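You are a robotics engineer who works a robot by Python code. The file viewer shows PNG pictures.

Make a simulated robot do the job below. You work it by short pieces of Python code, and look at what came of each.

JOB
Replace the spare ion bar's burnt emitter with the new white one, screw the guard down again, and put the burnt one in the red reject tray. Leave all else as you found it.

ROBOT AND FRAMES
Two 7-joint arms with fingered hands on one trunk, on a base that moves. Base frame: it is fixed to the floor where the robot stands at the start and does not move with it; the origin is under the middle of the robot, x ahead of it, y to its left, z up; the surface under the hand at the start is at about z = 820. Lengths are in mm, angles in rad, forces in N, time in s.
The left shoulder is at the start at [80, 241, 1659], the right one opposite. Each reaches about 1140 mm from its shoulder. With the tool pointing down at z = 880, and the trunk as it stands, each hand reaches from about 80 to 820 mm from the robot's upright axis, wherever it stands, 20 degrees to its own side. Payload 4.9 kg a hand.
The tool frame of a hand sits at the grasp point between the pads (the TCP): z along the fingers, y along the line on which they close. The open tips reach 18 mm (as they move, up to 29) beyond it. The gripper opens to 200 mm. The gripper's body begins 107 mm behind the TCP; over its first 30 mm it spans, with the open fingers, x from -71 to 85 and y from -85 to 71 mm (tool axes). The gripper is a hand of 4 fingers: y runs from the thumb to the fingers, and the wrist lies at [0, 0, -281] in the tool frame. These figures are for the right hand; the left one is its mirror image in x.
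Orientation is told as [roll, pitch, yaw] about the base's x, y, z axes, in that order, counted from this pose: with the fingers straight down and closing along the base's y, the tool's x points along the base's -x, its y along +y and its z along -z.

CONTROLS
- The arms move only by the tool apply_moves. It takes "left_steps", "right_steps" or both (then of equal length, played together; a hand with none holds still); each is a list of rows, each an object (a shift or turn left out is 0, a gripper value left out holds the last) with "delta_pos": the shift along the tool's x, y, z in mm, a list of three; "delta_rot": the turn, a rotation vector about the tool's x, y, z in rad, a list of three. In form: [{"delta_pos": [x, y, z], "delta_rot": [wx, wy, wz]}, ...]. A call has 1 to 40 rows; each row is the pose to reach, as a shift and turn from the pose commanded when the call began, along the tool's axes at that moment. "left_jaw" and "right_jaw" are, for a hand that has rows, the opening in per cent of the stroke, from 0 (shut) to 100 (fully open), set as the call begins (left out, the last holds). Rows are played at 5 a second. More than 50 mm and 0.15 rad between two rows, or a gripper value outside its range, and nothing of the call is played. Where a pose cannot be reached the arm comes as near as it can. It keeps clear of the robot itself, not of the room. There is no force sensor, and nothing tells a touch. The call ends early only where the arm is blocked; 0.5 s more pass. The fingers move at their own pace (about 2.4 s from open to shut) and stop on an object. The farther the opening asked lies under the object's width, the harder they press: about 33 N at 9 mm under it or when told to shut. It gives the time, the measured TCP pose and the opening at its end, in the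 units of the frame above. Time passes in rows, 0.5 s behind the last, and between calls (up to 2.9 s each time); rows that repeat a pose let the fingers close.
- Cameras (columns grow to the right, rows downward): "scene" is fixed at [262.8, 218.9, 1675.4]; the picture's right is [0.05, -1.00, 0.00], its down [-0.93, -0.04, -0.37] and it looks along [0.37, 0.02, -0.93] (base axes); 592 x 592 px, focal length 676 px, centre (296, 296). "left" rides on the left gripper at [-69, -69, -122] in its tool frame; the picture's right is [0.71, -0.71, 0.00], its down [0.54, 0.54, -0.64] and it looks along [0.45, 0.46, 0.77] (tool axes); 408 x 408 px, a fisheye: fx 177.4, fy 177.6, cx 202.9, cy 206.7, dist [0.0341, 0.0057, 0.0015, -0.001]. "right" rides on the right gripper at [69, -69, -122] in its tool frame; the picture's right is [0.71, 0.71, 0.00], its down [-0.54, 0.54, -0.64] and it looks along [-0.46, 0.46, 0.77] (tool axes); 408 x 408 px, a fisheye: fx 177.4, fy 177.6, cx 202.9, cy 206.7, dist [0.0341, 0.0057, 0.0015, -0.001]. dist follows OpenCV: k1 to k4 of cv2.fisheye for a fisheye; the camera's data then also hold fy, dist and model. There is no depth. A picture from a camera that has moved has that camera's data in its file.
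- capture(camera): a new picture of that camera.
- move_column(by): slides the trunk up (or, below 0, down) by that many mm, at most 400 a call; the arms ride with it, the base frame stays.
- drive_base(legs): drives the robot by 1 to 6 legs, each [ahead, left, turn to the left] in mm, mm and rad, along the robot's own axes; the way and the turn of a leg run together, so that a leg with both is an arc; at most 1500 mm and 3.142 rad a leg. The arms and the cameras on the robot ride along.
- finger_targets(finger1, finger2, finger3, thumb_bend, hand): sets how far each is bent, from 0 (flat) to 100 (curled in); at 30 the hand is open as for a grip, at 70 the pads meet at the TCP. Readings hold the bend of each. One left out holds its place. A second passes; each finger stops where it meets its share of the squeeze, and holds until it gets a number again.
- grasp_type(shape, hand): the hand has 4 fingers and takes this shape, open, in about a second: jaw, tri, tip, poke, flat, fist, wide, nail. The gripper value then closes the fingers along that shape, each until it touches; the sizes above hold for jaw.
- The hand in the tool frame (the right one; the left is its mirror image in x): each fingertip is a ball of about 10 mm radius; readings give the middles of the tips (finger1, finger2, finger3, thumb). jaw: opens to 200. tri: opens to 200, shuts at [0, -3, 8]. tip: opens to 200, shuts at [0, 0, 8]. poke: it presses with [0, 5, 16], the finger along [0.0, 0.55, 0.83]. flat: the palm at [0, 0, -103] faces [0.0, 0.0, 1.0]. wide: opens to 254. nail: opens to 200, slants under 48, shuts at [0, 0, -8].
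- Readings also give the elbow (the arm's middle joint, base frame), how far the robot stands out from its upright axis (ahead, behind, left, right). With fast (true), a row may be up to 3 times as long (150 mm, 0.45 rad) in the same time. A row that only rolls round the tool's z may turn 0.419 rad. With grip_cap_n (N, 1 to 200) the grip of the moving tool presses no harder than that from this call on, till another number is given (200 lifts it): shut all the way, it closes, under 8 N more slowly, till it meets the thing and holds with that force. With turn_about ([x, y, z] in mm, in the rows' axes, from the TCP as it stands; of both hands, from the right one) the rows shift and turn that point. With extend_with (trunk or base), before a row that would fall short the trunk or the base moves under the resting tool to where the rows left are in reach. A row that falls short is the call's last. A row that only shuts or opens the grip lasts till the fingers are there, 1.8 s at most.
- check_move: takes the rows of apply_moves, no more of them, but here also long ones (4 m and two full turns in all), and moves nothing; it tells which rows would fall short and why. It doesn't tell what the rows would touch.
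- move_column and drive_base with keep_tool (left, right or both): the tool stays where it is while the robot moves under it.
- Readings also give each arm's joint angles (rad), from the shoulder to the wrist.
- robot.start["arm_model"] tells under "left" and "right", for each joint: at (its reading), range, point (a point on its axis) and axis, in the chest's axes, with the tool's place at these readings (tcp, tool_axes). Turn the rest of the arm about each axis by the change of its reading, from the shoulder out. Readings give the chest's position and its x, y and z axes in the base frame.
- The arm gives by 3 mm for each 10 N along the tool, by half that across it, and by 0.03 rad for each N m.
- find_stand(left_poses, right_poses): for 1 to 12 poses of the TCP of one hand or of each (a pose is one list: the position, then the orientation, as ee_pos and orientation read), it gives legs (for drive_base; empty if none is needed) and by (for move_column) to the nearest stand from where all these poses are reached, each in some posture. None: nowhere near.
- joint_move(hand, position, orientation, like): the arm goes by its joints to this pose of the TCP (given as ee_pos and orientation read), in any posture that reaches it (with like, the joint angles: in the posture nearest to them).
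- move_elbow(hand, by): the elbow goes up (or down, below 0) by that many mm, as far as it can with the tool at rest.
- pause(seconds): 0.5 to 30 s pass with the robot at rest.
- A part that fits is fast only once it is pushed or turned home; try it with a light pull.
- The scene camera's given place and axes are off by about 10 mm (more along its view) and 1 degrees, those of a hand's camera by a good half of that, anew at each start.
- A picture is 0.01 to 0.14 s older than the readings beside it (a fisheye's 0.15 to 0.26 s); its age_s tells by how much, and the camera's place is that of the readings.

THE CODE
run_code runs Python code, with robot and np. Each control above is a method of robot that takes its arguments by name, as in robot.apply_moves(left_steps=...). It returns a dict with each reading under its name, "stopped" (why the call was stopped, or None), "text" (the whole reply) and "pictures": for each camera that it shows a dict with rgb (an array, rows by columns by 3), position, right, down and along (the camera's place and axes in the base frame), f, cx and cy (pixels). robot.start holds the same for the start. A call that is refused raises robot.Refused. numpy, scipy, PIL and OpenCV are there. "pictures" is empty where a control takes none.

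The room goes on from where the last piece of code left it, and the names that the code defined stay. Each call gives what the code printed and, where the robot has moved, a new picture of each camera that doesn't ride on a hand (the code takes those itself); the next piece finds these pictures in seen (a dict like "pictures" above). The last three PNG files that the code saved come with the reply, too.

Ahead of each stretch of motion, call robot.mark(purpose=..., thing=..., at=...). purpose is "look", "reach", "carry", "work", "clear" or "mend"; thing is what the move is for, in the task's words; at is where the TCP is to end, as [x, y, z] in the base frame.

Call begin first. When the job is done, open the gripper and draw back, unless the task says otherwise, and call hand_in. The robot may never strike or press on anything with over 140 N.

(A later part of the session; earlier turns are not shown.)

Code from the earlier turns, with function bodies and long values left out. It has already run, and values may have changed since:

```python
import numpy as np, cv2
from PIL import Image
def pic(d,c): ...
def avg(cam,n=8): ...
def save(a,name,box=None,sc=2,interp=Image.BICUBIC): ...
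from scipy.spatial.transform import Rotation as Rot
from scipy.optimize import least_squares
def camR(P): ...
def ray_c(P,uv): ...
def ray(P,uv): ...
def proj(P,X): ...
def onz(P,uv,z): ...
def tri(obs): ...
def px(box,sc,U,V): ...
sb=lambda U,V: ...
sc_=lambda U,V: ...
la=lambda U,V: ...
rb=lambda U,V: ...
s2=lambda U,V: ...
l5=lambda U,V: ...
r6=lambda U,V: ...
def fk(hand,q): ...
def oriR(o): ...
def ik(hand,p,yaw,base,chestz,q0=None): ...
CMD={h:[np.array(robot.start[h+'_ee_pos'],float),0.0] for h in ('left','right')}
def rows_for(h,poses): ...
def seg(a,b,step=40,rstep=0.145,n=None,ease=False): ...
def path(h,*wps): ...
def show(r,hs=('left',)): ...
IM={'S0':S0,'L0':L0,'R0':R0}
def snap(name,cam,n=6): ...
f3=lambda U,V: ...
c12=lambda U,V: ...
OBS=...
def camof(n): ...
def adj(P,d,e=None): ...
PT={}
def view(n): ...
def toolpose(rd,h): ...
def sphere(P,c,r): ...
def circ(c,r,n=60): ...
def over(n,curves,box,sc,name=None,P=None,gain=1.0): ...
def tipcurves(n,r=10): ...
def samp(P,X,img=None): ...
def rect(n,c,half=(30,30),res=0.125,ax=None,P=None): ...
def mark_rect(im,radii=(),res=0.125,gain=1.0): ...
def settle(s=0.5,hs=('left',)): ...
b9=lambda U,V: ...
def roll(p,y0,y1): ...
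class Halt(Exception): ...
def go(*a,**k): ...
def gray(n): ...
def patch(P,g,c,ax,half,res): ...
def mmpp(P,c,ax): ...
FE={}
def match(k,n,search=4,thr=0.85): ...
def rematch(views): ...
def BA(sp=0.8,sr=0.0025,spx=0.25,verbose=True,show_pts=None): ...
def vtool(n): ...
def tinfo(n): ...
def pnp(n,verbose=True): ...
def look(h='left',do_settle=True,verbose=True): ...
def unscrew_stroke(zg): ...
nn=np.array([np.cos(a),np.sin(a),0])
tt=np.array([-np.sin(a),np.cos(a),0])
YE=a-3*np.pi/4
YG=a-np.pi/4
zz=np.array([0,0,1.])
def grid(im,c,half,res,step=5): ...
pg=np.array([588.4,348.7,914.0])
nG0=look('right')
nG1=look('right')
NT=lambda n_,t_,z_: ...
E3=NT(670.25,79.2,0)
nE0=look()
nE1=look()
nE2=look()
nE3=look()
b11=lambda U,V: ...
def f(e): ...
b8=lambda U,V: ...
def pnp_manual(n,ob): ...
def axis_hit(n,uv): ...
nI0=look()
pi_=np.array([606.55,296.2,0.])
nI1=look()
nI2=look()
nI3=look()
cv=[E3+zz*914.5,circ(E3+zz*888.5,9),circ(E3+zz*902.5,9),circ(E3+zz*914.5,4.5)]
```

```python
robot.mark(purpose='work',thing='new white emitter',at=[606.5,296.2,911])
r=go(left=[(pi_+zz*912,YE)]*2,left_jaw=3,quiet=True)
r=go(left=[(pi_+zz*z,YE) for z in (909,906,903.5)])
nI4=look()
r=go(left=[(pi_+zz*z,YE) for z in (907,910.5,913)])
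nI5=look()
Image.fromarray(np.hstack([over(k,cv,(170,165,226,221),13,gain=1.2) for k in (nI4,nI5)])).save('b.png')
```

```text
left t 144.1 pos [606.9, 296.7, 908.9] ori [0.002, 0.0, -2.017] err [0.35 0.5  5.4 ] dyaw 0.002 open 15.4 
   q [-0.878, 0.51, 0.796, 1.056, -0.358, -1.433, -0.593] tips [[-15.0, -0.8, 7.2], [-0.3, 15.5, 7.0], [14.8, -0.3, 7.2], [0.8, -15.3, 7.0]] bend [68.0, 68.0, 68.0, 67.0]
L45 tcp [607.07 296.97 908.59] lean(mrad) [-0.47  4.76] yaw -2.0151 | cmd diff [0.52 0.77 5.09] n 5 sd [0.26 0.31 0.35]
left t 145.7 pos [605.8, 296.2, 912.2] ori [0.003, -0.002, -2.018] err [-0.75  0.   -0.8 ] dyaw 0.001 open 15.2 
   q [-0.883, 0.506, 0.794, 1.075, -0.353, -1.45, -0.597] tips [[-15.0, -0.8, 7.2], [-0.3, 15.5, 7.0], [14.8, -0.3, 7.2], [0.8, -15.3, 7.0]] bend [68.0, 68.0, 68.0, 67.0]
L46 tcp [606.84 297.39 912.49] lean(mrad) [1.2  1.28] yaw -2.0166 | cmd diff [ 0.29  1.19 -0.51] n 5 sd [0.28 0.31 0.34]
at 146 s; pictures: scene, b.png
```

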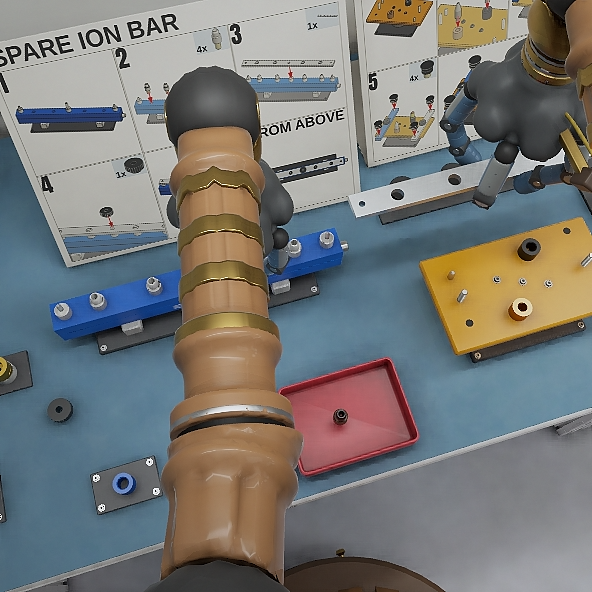

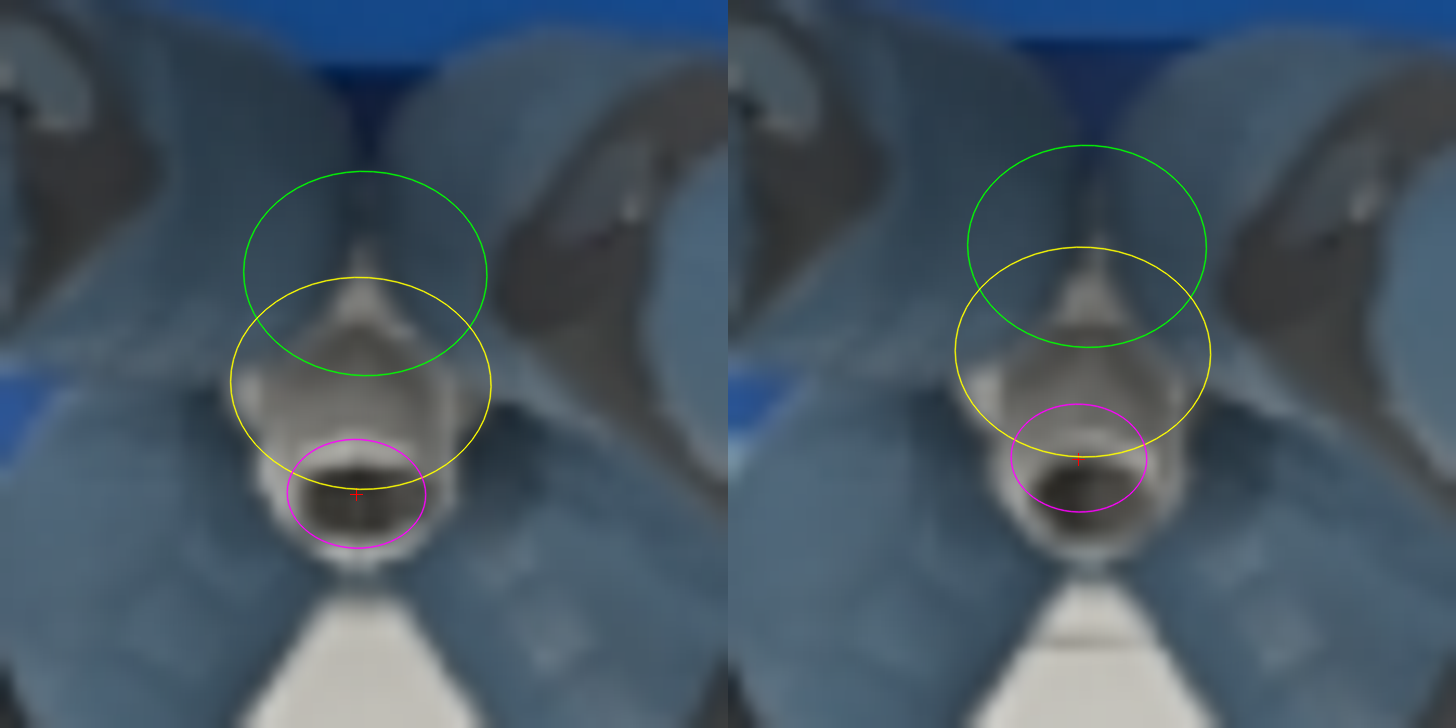

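```python
pi_=np.array([606.3,295.7,0.])
robot.mark(purpose='work',thing='new white emitter',at=[606.4,296.2,908.5])
r=go(left=[(pi_+zz*z,YE) for z in (918,924,924,920,916,912,908,904,901,900)])
nI6=look()
r=go(left=[(pi_+zz*z,YE) for z in (904,907,908.5)])
nI7=look()
r=go(left=[(pi_+zz*z,YE) for z in (910.2,)])
nI8=look()
Image.fromarray(np.hstack([over(k,cv,(175,170,220,220),12,gain=1.2) for k in (nI6,nI7,nI8)])).save('b.png')
```

```text
left t 148.7 pos [607.4, 295.9, 908.5] ori [0.003, 0.002, -2.016] err [1.1 0.2 8.5] dyaw 0.003 open 17.0 
   q [-0.869, 0.51, 0.782, 1.049, -0.353, -1.429, -0.59] tips [[-15.0, -0.8, 7.2], [-0.2, 14.9, 7.8], [14.8, -0.3, 7.2], [-0.4, -15.5, 6.0]] bend [69.0, 69.0, 69.0, 66.0]
L47 tcp [607.35 296.42 907.88] lean(mrad) [-1.73  1.35] yaw -2.0150 | cmd diff [1.05 0.72 7.88] n 4 sd [0.27 0.29 0.35]
left t 150.3 pos [606.3, 296.1, 909.6] ori [0.001, 0.0, -2.018] err [0.  0.4 1.1] dyaw 0.001 open 16.9 
   q [-0.878, 0.501, 0.782, 1.07, -0.347, -1.442, -0.588] tips [[-15.0, -0.8, 7.2], [-0.2, 14.9, 7.8], [14.8, -0.3, 7.2], [-0.4, -15.5, 6.0]] bend [69.0, 68.0, 68.0, 66.0]
L48 tcp [606.41 296.36 908.56] lean(mrad) [-0.67  2.06] yaw -2.0166 | cmd diff [0.11 0.66 0.06] n 4 sd [0.27 0.3  0.35]
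left t 151.6 pos [605.2, 297.5, 908.3] ori [0.001, 0.0, -2.018] err [-1.1  1.8 -1.9] dyaw 0.001 open 16.7 
   q [-0.88, 0.499, 0.782, 1.075, -0.344, -1.445, -0.59] tips [[-15.0, -0.8, 7.2], [-0.2, 14.9, 7.8], [14.8, -0.3, 7.2], [-0.4, -15.5, 6.0]] bend [69.0, 68.0, 68.0, 66.0]
L49 tcp [605.74 296.88 909.83] lean(mrad) [-0.97  1.04] yaw -2.0149 | cmd diff [-0.56  1.18 -0.37] n 5 sd [0.29 0.31 0.33]
at 152 s; pictures: scene, b.png
```

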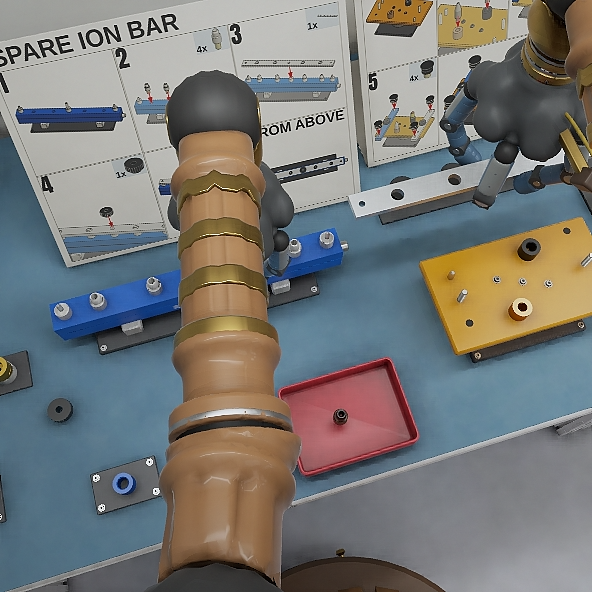

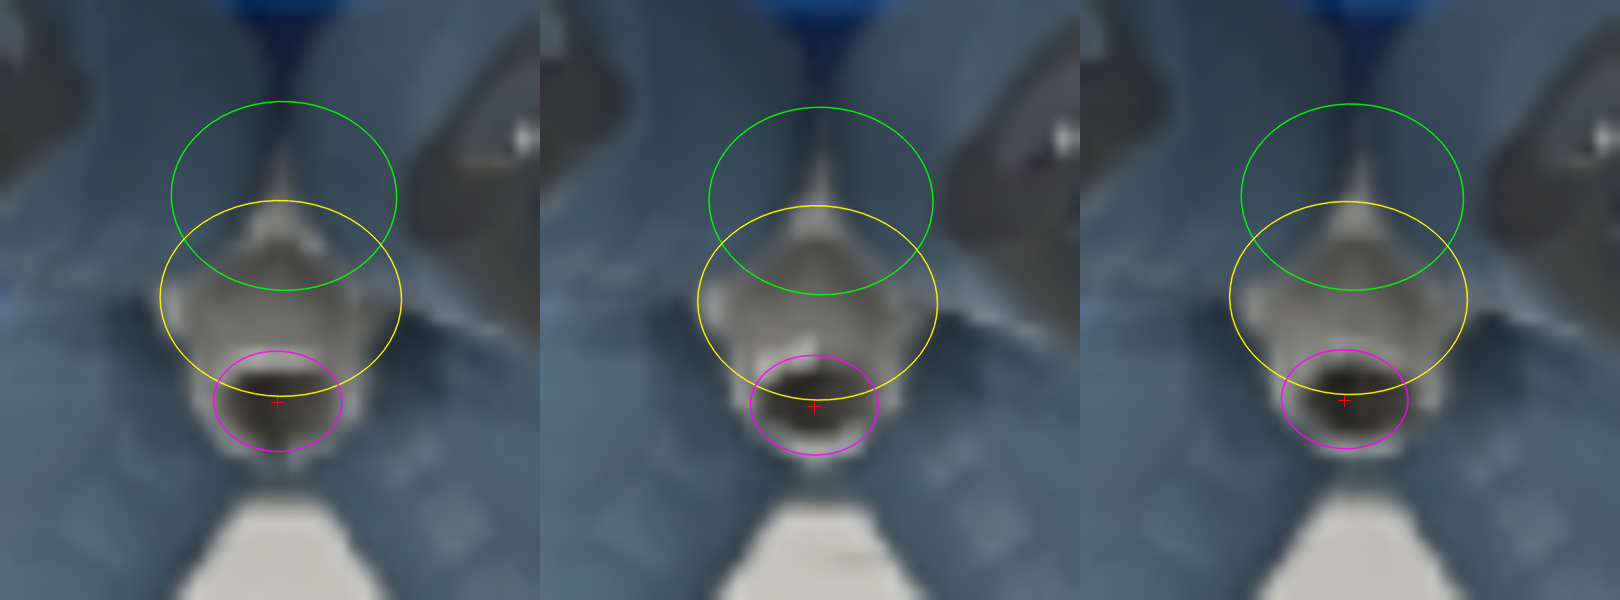

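```python
def shift(A,B,c,h):
    up=10; f=lambda im,hh:cv2.getRectSubPix(cv2.resize(im.mean(2).astype(np.float32)[int(c[1])-15:int(c[1])+16,int(c[0])-15:int(c[0])+16],None,fx=up,fy=up,interpolation=cv2.INTER_CUBIC),(int(2*hh*up)+1,)*2,((c[0]-int(c[0])+15.5)*up-.5,(c[1]-int(c[1])+15.5)*up-.5))
    C=cv2.matchTemplate(f(B,h+2.5),f(A,h),cv2.TM_CCOEFF_NORMED); j,i=np.unravel_index(C.argmax(),C.shape)
    return (np.array([i,j])-(C.shape[0]-1)/2)/up, round(float(C.max()),2)
for k in ('e1','e2','e4','scrR','scrL'):
    c=OBS[k]['S0']; print(k,[(n,shift(IM['S0']['rgb'],IM[n]['rgb'],c,2.8)) for n in ('S10','ST','SW')])
ims=[]
for n in ('S0','S10','ST'):
    ims.append(np.hstack([over(n,[PT[k]],(int(OBS[k]['S0'][0])-12,int(OBS[k]['S0'][1])-10,int(OBS[k]['S0'][0])+12,int(OBS[k]['S0'][1])+14),16) for k in ('e1','e2','e4','pinR')]))
Image.fromarray(np.vstack(ims)).save('a.png')
for a_,b_ in ((nI6,nI7),(nI7,nI8),(nE1,nE2),(nE2,nE3)):
    print(a_,b_,'emitter',shift(IM[a_]['rgb'],IM[b_]['rgb'],(197.8,203.3),4.5),'text',shift(IM[a_]['rgb'],IM[b_]['rgb'],(222,158),6),'foot',shift(IM[a_]['rgb'],IM[b_]['rgb'],(160,150),8))
```

```text
e1 [('S10', (array([ 0. , -0.1]), 0.9)), ('ST', (array([0.1, 0. ]), 0.96)), ('SW', (array([0.1, 0. ]), 0.95))]
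e2 [('S10', (array([-1.6,  0. ]), 0.33)), ('ST', (array([0., 0.]), 0.92)), ('SW', (array([0. , 0.1]), 0.92))]
e4 [('S10', (array([-0.1,  0.1]), 0.89)), ('ST', (array([-0.1,  0.2]), 0.88)), ('SW', (array([-0.1,  0.2]), 0.88))]
scrR [('S10', (array([0., 0.]), 1.0)), ('ST', (array([0., 0.]), 1.0)), ('SW', (array([0., 0.]), 1.0))]
scrL [('S10', (array([0., 0.]), 0.95)), ('ST', (array([0., 0.]), 0.95)), ('SW', (array([0., 0.]), 0.94))]
L47 L48 emitter (array([ 0.1, -0.6]), 0.79) text (array([-0.6,  0.1]), 0.97) foot (array([0.3, 0.6]), 0.97)
L48 L49 emitter (array([-0.2,  0. ]), 0.9) text (array([-0.3,  0. ]), 0.99) foot (array([-0.9, -0.2]), 0.98)
L31 L32 emitter (array([-1.6,  1.5]), 0.92) text (array([0.5, 1.2]), 0.88) foot (array([-1.4,  1.3]), 0.84)
L32 L33 emitter (array([0. , 0.1]), 0.98) text (array([ 0.1, -1.4]), 0.96) foot (array([ 1.2, -1.6]), 0.99)
at 152 s; pictures: a.png
```

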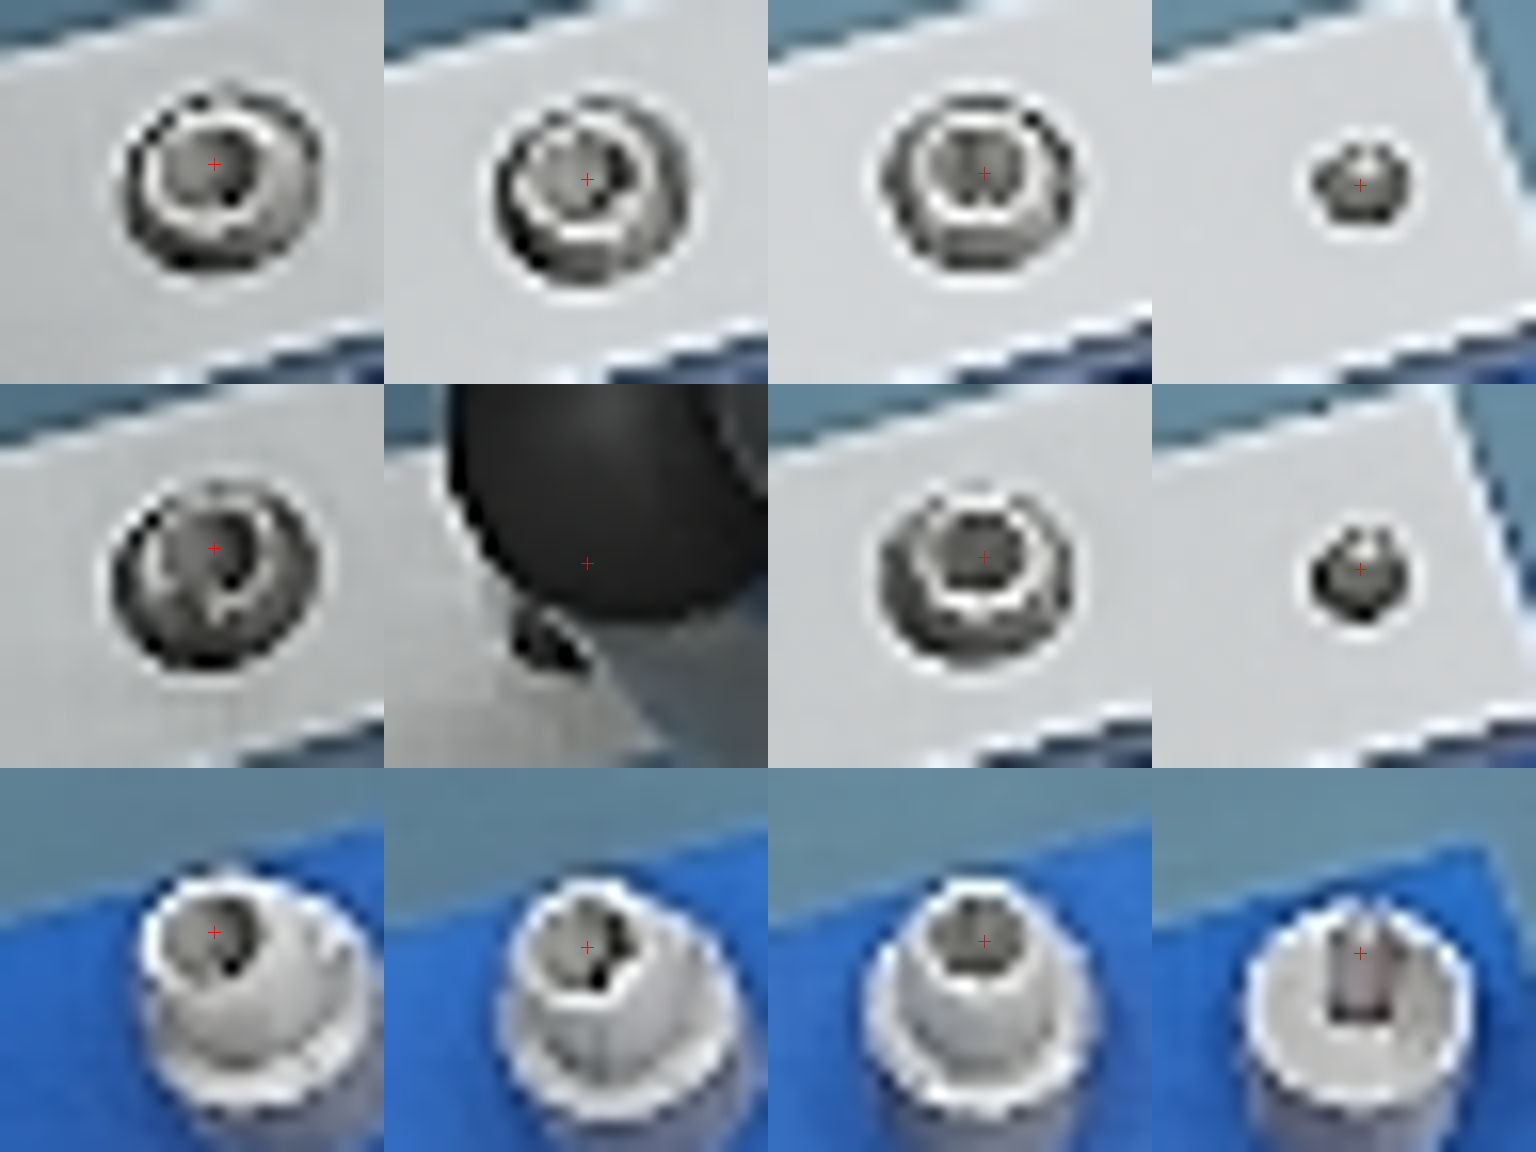

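```python
r=go(left=[(pi_+zz*911.7,YE)])
nI9=look()
for a_,b_ in ((nI8,nI9),(nI7,nI9)):
    print(a_,b_,'emitter',shift(IM[a_]['rgb'],IM[b_]['rgb'],(197.8,203.3),4.5),'text',shift(IM[a_]['rgb'],IM[b_]['rgb'],(222,158),6),'foot',shift(IM[a_]['rgb'],IM[b_]['rgb'],(160,150),8))
Image.fromarray(np.hstack([over(k,cv,(175,170,220,220),12,gain=1.2) for k in (nI7,nI8,nI9)])).save('b.png')
```

```text
left t 152.8 pos [606.4, 296.8, 911.8] ori [0.003, 0.0, -2.018] err [0.1 1.1 0.1] dyaw 0.001 open 16.7 
   q [-0.881, 0.497, 0.782, 1.082, -0.342, -1.45, -0.592] tips [[-15.0, -0.8, 7.2], [-0.2, 14.9, 7.8], [14.8, -0.3, 7.2], [-0.4, -15.5, 6.0]] bend [69.0, 68.0, 68.0, 66.0]
L50 tcp [605.51 297.09 911.8 ] lean(mrad) [-1.88  1.87] yaw -2.0157 | cmd diff [-0.79  1.39  0.1 ] n 5 sd [0.29 0.31 0.33]
L49 L50 emitter (array([-0.3,  0.1]), 0.93) text (array([-0.7, -1.1]), 0.99) foot (array([ 0.1, -0.5]), 0.98)
L48 L50 emitter (array([-0.6,  0.1]), 0.8) text (array([-1.1, -1.1]), 1.0) foot (array([-0.8, -0.8]), 0.98)
at 153 s; pictures: scene, b.png
```

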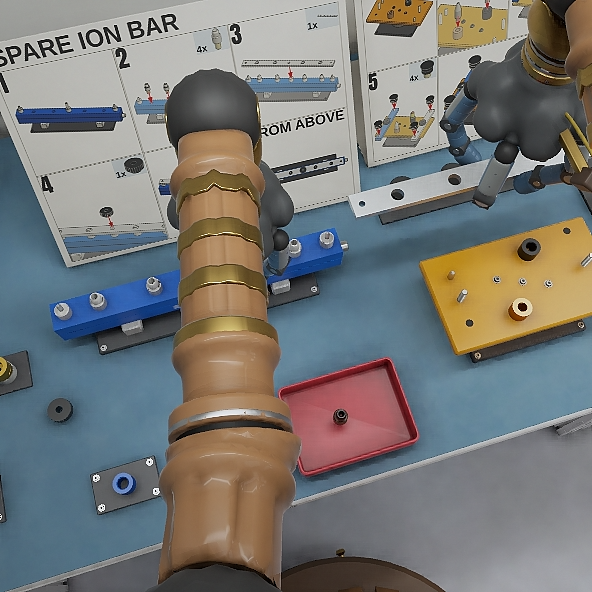

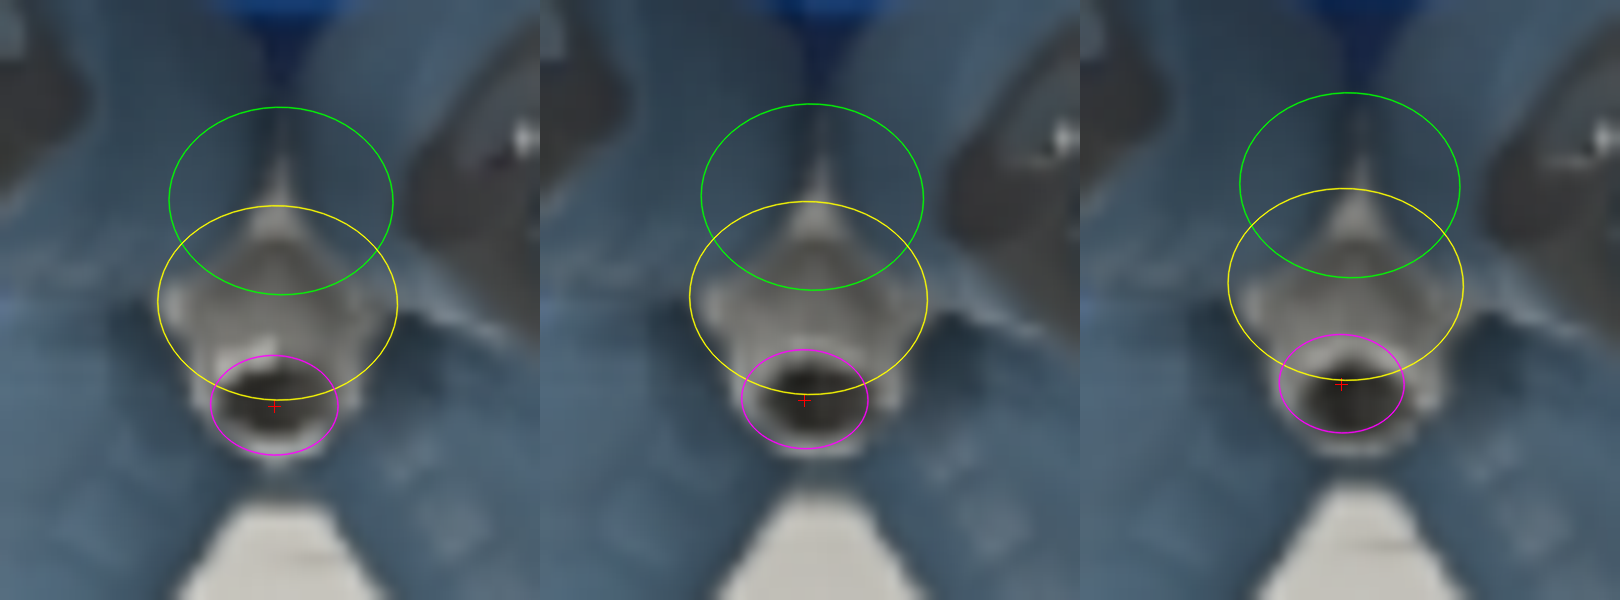

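```python
pi_=np.array([606.5,295.7,0.])
robot.mark(purpose='work',thing='new white emitter',at=[606.4,296.2,908])
r=go(left=[(pi_+zz*z,YE) for z in (908,904,902,906)],quiet=True)
robot.mark(purpose='clear',thing='new white emitter',at=[606.4,296.2,945])
r=go(left=[(pi_+zz*z,YE) for z in (908,910,916,930)],left_jaw=23,quiet=True)
NUT=np.array([425.8,513.8,0.]); YN=-0.6
robot.mark(purpose='carry',thing='guard',at=(pg+[0,0,33]).tolist())
lp=path('left',(NT(660,88,950),YE+0.1),(NT(600,170,950),YE+0.5,dict(step=42)),(NT(572,320,905),YN,dict(step=42)),(NUT+zz*878,YN),(NUT+zz*868,YN))
r0=(CMD['right'][0].copy(),YG)
rp=[r0]*3+[(NT(661,-222,990),YG)]+seg((NT(661,-222,990),YG),(NT(670,105,980),YG),step=38)+[(NT(670.3,127,968),YG),(pg+[0,0,42],YG),(pg+[0,0,34],YG)]
for i in range(max(len(lp),len(rp))):
    a_=lp[min(i,len(lp)-1)][0]; b_=rp[min(i,len(rp)-1)][0]; end=b_+tt*180
    print(i,np.round([(a_-end)@nn,(a_-end)@tt,(a_-end)[2]]),end=' | ')
```

```text
0 [ -0. 143. -40.] | 1 [-20. 170. -40.] | 2 [-40. 198. -40.] | 3 [-61. 212. -40.] | 4 [-66. 197. -45.] | 5 [-71. 182. -51.] | 6 [-76. 167. -56.] | 7 [-81. 152. -61.] | 8 [-86. 137. -67.] | 9 [-91. 123. -72.] | 10 [-96. 108. -77.] | 11 [ -97.   96. -103.] | 12 [ -98.   59. -112.] | 13 [ -99.   37. -100.] | 14 [-99.  30. -88.] | 15 [-99.  30. -80.] |
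at 156 s; pictures: scene
```

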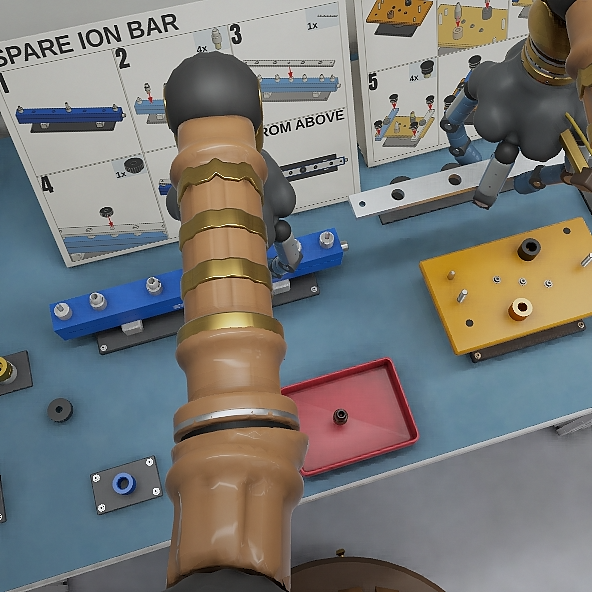

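```python
nI10=look()
Image.fromarray(np.hstack([over(k,cv,(172,150,224,206),13,gain=g) for k,g in ((nE0,1.8),(nI10,1.2))])).save('b.png')
lp=path('left',(NT(660,88,950),YE+0.1),(NT(600,170,950),YE+0.5,dict(step=42)),(NT(552,345,930),YN,dict(step=42)))
for i in range(max(len(lp),len(rp))):
    a_=lp[min(i,len(lp)-1)][0]; b_=rp[min(i,len(rp)-1)][0]; end=b_+tt*180
    print(i,np.round([(a_-end)@nn,(a_-end)@tt,(a_-end)[2]]),end=' | ')
r=go(left=lp,right=rp)
nL=look(); nG2=look('right',False); SG2=snap('SG2','scene')
over(nL,[],(0,0,408,408),3,'a.png',gain=1.1)
Image.fromarray(np.vstack([over(k,[PT['nut'],PT['pinL'],PT['pinR']],(0,150,408,260),3.8) for k in (nG0,nG1,nG2)])).save('c.png')
```

```text
L51 tcp [607.57 295.46 930.51] lean(mrad) [-1.    1.31] yaw -2.0165 | cmd diff [ 1.07 -0.24  0.51] n 8 sd [0.26 0.31 0.33]
0 [ -0. 143. -40.] | 1 [-20. 170. -40.] | 2 [-40. 198. -40.] | 3 [-61. 212. -40.] | 4 [-69. 201. -42.] | 5 [-77. 189. -43.] | 6 [-85. 178. -45.] | 7 [-92. 167. -47.] | 8 [-100.  155.  -49.] | 9 [-108.  144.  -50.] | 10 [-116.  133.  -52.] | 11 [-117.   96.  -51.] | 12 [-118.   60.  -50.] | 13 [-118.   38.  -38.] | 14 [-119.   30.  -26.] | 15 [-119.   30.  -18.] | left t 160.8 pos [406.4, 505.8, 928.1] ori [0.003, 0.001, -0.598] err [-0.58 -2.24 -1.9 ] dyaw 0.002 open 47.0 
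   q [-1.141, -0.01, 1.133, 1.67, 0.007, -1.662, 0.634] tips [[-32.4, 0.5, 7.7], [-0.2, 31.9, 7.3], [32.5, 0.8, 9.0], [-0.4, -31.9, 8.2]] bend [61.0, 61.0, 61.0, 60.0]
right t 160.8 pos [588.4, 348.1, 946.8] ori [-0.006, -0.001, -0.452] err [ 0.  -0.6 -1.2] dyaw -0.003 open 51.6 
   q [-0.344, 0.428, -0.157, 1.152, 0.063, -1.576, -0.283] tips [[30.7, -0.9, 6.1], [-0.8, 29.8, 6.3], [-29.7, 1.3, 5.8], [0.1, -30.8, 6.4]] bend [63.0, 63.0, 63.0, 60.0]
L52 tcp [407.24 507.04 927.33] lean(mrad) [ 0.1  -0.94] yaw -0.6012 | cmd diff [ 0.27 -1.   -2.67] n 4 sd [0.34 0.31 0.31]
R53 tcp [588.19 348.25 945.59] lean(mrad) [-4.67  1.89] yaw -0.4520 | cmd diff [-0.21 -0.45 -2.41] n 12 sd [0.25 0.27 0.29]
at 161 s; pictures: scene, b.png, a.png, c.png
```

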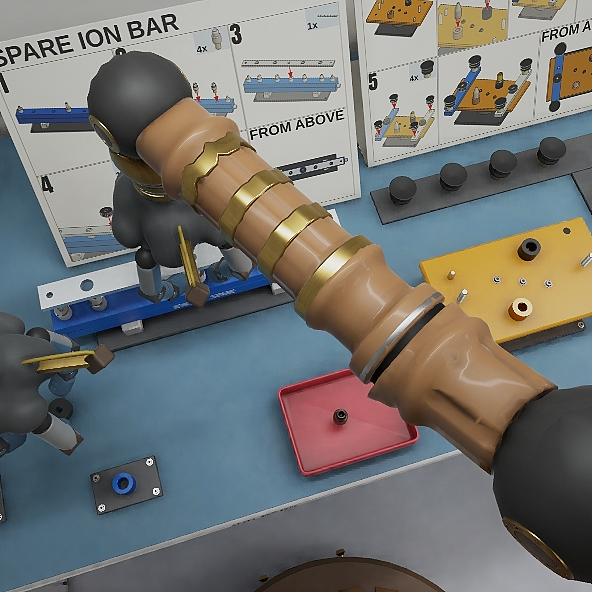

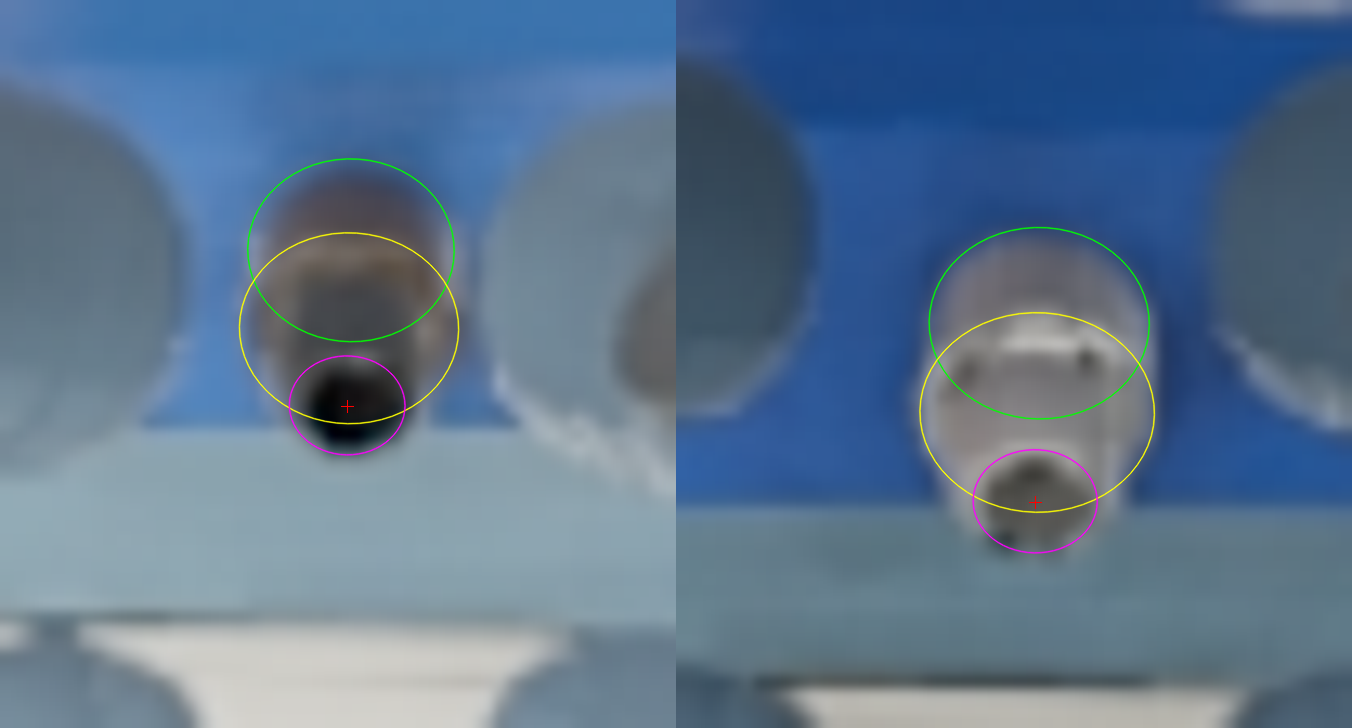

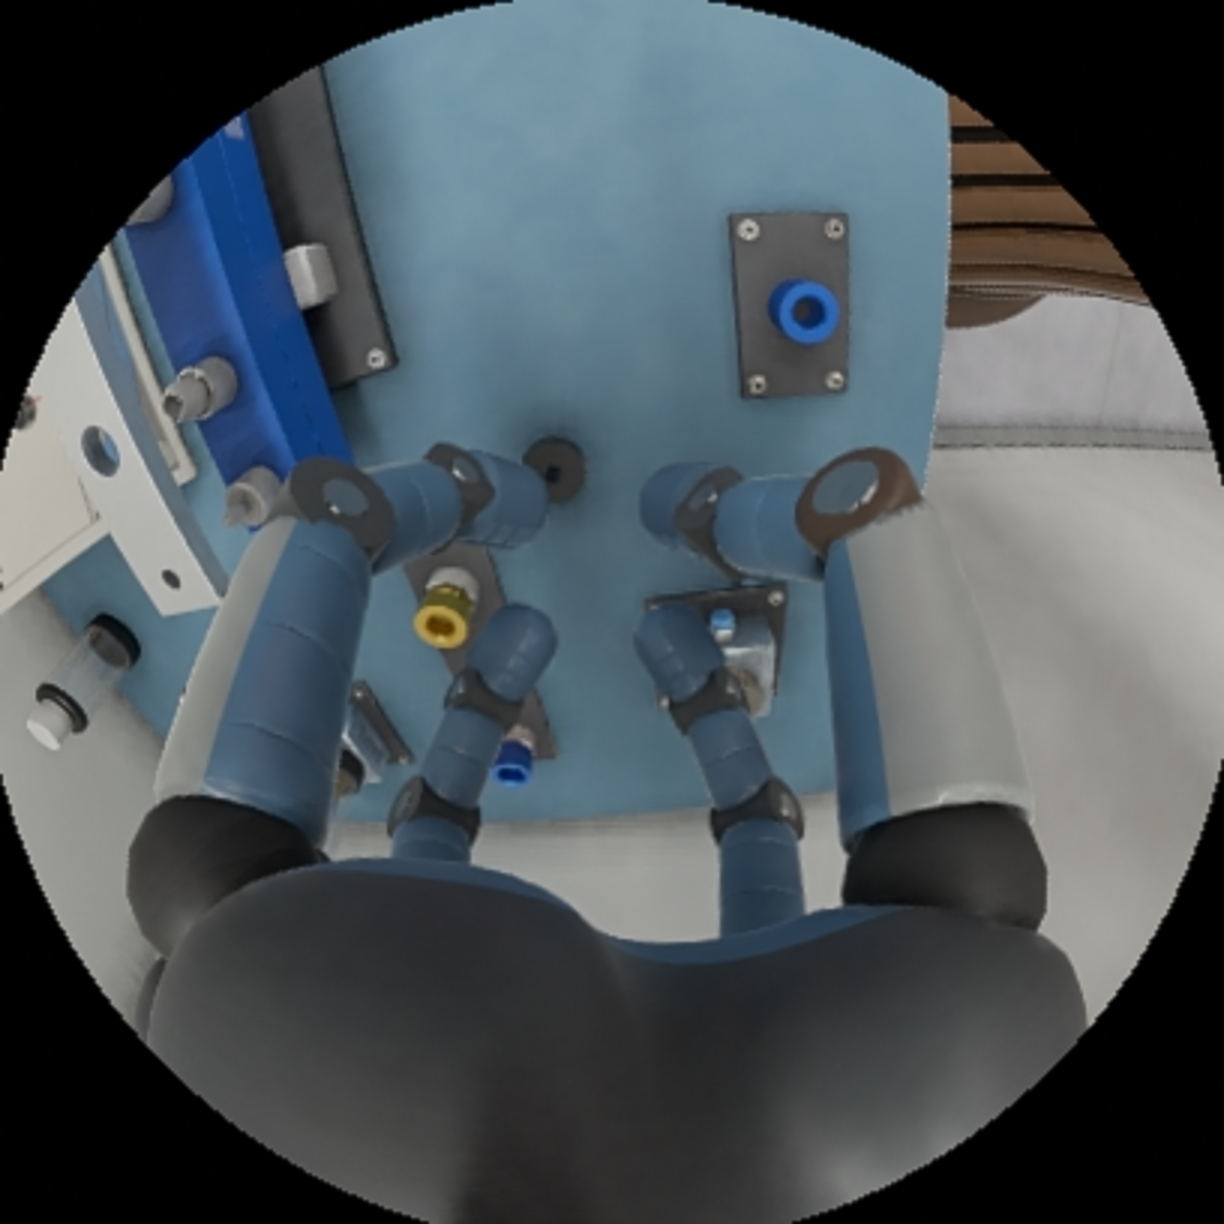

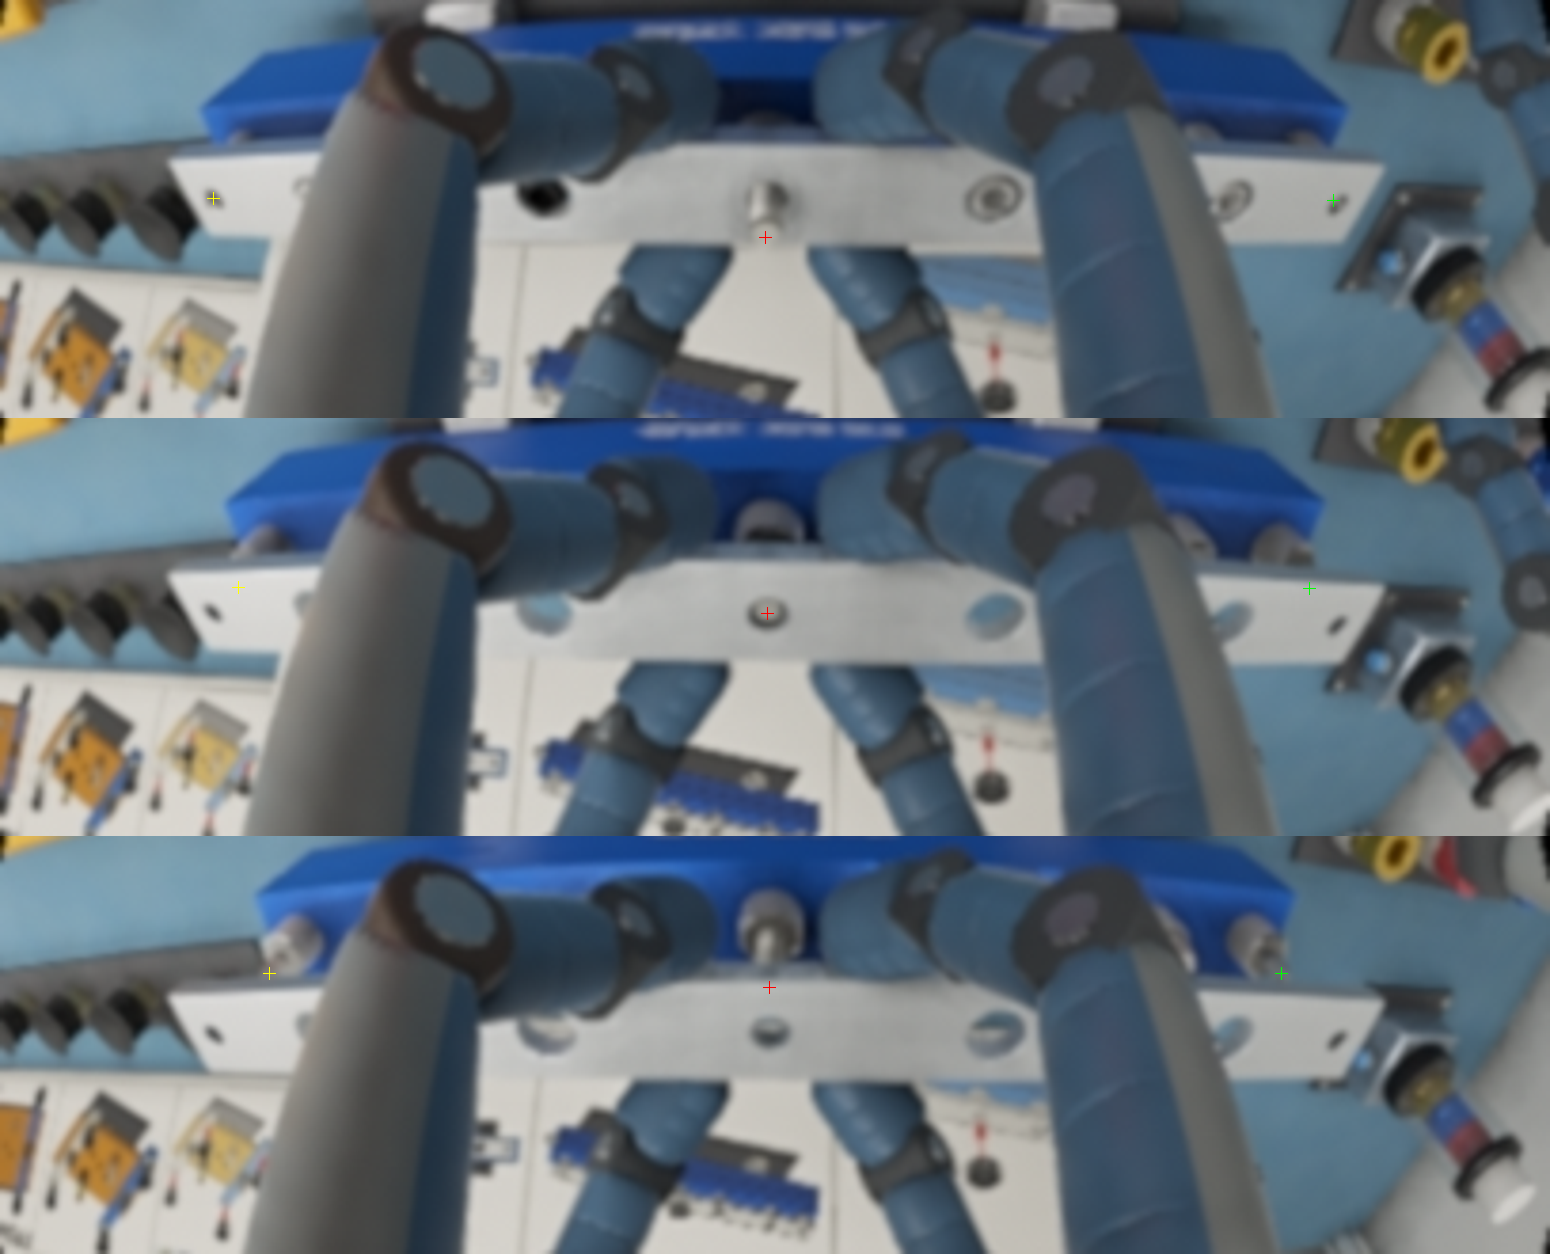

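```python
GM={'pL':(0,167.5),'e1':(0,124.6),'e2':(0,55),'c':(0,0),'e3':(0,-55),'e4':(0,-124.6),'pR':(0,-167.5),'Ln':(-15,179.7),'Lf':(15,179.7),'Rn':(-15,-179.7),'Rf':(15,-179.7)}
GC=NT(670.3,134.3,910.5)
def gpts(x,keys):
    R=Rot.from_rotvec(x[3]*nn+x[4]*tt+x[5]*zz).as_matrix()
    return np.array([GC+x[0]*nn+x[1]*tt+x[2]*zz+R@(GM[k][0]*nn+GM[k][1]*tt) for k in keys])
def gcurves(x):
    cs=[gpts(x,['Ln','Lf','Rf','Rn','Ln'])]; a=cs[0]; cs=[np.vstack([np.linspace(a[i],a[i+1],30) for i in range(4)])]
    for k,r_ in (('pL',3.3),('e1',7),('e2',7),('c',4),('e3',7),('e4',7),('pR',3.3)): cs.append(circ(gpts(x,[k])[0],r_))
    return cs
x0=np.array([0,0,34.5,0,0,0.])
def panel(x,nR,nL_,nS):
    a=over(nR,gcurves(x),(35,175,375,225),4.6)
    b=over(nL_,gcurves(x),(0,120,90,215),8.7)[:780]; c=over(nS,gcurves(x),(30,260,120,355),8.7)[:780]
    w=min(a.shape[1],b.shape[1]+c.shape[1]); return np.vstack([a[:,:w],np.hstack([b,c])[:,:w]])
Image.fromarray(panel(x0,nG2,nL,'SG2')).save('a.png')
```

```text
at 161 s; pictures: a.png
```

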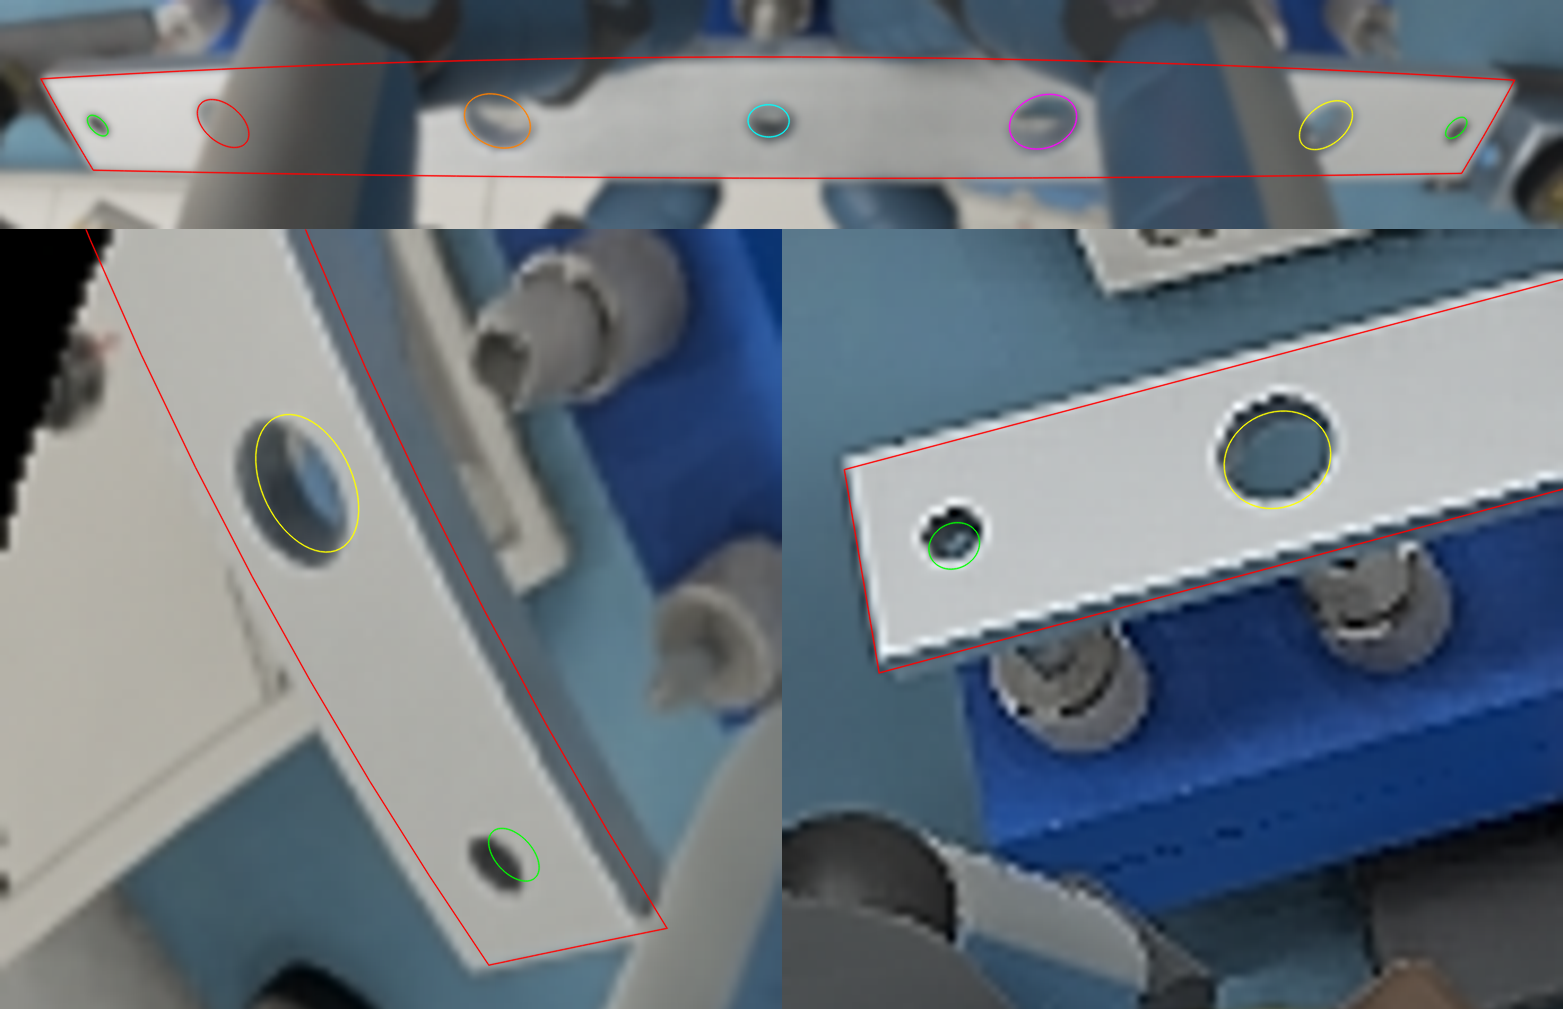

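```python
pr=lambda U,V:px((35,175),4.6,U,V); pl=lambda U,V:px((0,120),8.7,U,V-230); ps=lambda U,V:px((30,260),8.7,U-783,V-230)
print('e1 check',np.array(pl(502,361))-proj(view(nL),PT['e1']))
OBS['e1'][nL]=pl(502,361); OBS['scrL'][nL]=f3(376,358); FEs=FE.pop('scrL'); pnp(nL); FE['scrL']=FEs
gob={nG2:{'pR':pr(98,124),'e3':pr(497,122),'c':pr(771,122),'e2':pr(1046,123),'pL':pr(1457,129),'Rn':pr(42,76),'Rf':pr(92,170),'Ln':pr(1514,82),'Lf':pr(1463,176)},
nL:{'e1':pl(293,492),'pL':pl(498,864),'Lf':pl(473,970)},'SG2':{'e1':ps(1276,451),'pL':ps(952,535),'Lf':ps(842,459),'Ln':ps(877,661)}}
def gfit(gob,x0):
    f=lambda x:np.r_[np.concatenate([(proj(view(n),gpts(x,list(o)))-np.array(list(o.values()))).ravel()/0.3 for n,o in gob.items()]),x[3:5]/0.02]
    s=least_squares(f,x0,x_scale=[1,1,1,.005,.005,.005]); sd=np.sqrt(np.diag(np.linalg.inv(s.jac.T@s.jac)))
    print('n,t,z',s.x[:3],'rot mrad (n,t,z)',s.x[3:]*1000,'sd',sd[:3],sd[3:]*1000,'rms px',np.sqrt((s.fun[:-2]**2).mean())*0.3); return s.x
xg=gfit(gob,x0)
print(gpts(xg,['pL','c','pR'])@nn-670.3,gpts(xg,['pL','c','pR'])[:,2]-910.5)
Image.fromarray(panel(xg,nG2,nL,'SG2')).save('a.png')
```

```text
e1 check [ 0.59 -0.49]
L52 tcp [407.15 507.   927.98] lean(mrad) [-0.42 -2.61] yaw -0.5991 | cmd diff [ 0.17 -1.04 -2.02] n 5 sd [0.32 0.22 0.24]
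n,t,z [ 0.2   0.04 34.98] rot mrad (n,t,z) [  4.16 -23.46  -4.12] sd [0.13 0.11 0.15] [ 1.08 10.01  0.92] rms px 0.44543085955052814
[ 0.89  0.2  -0.48] [35.69 34.98 34.28]
at 161 s; pictures: a.png
```

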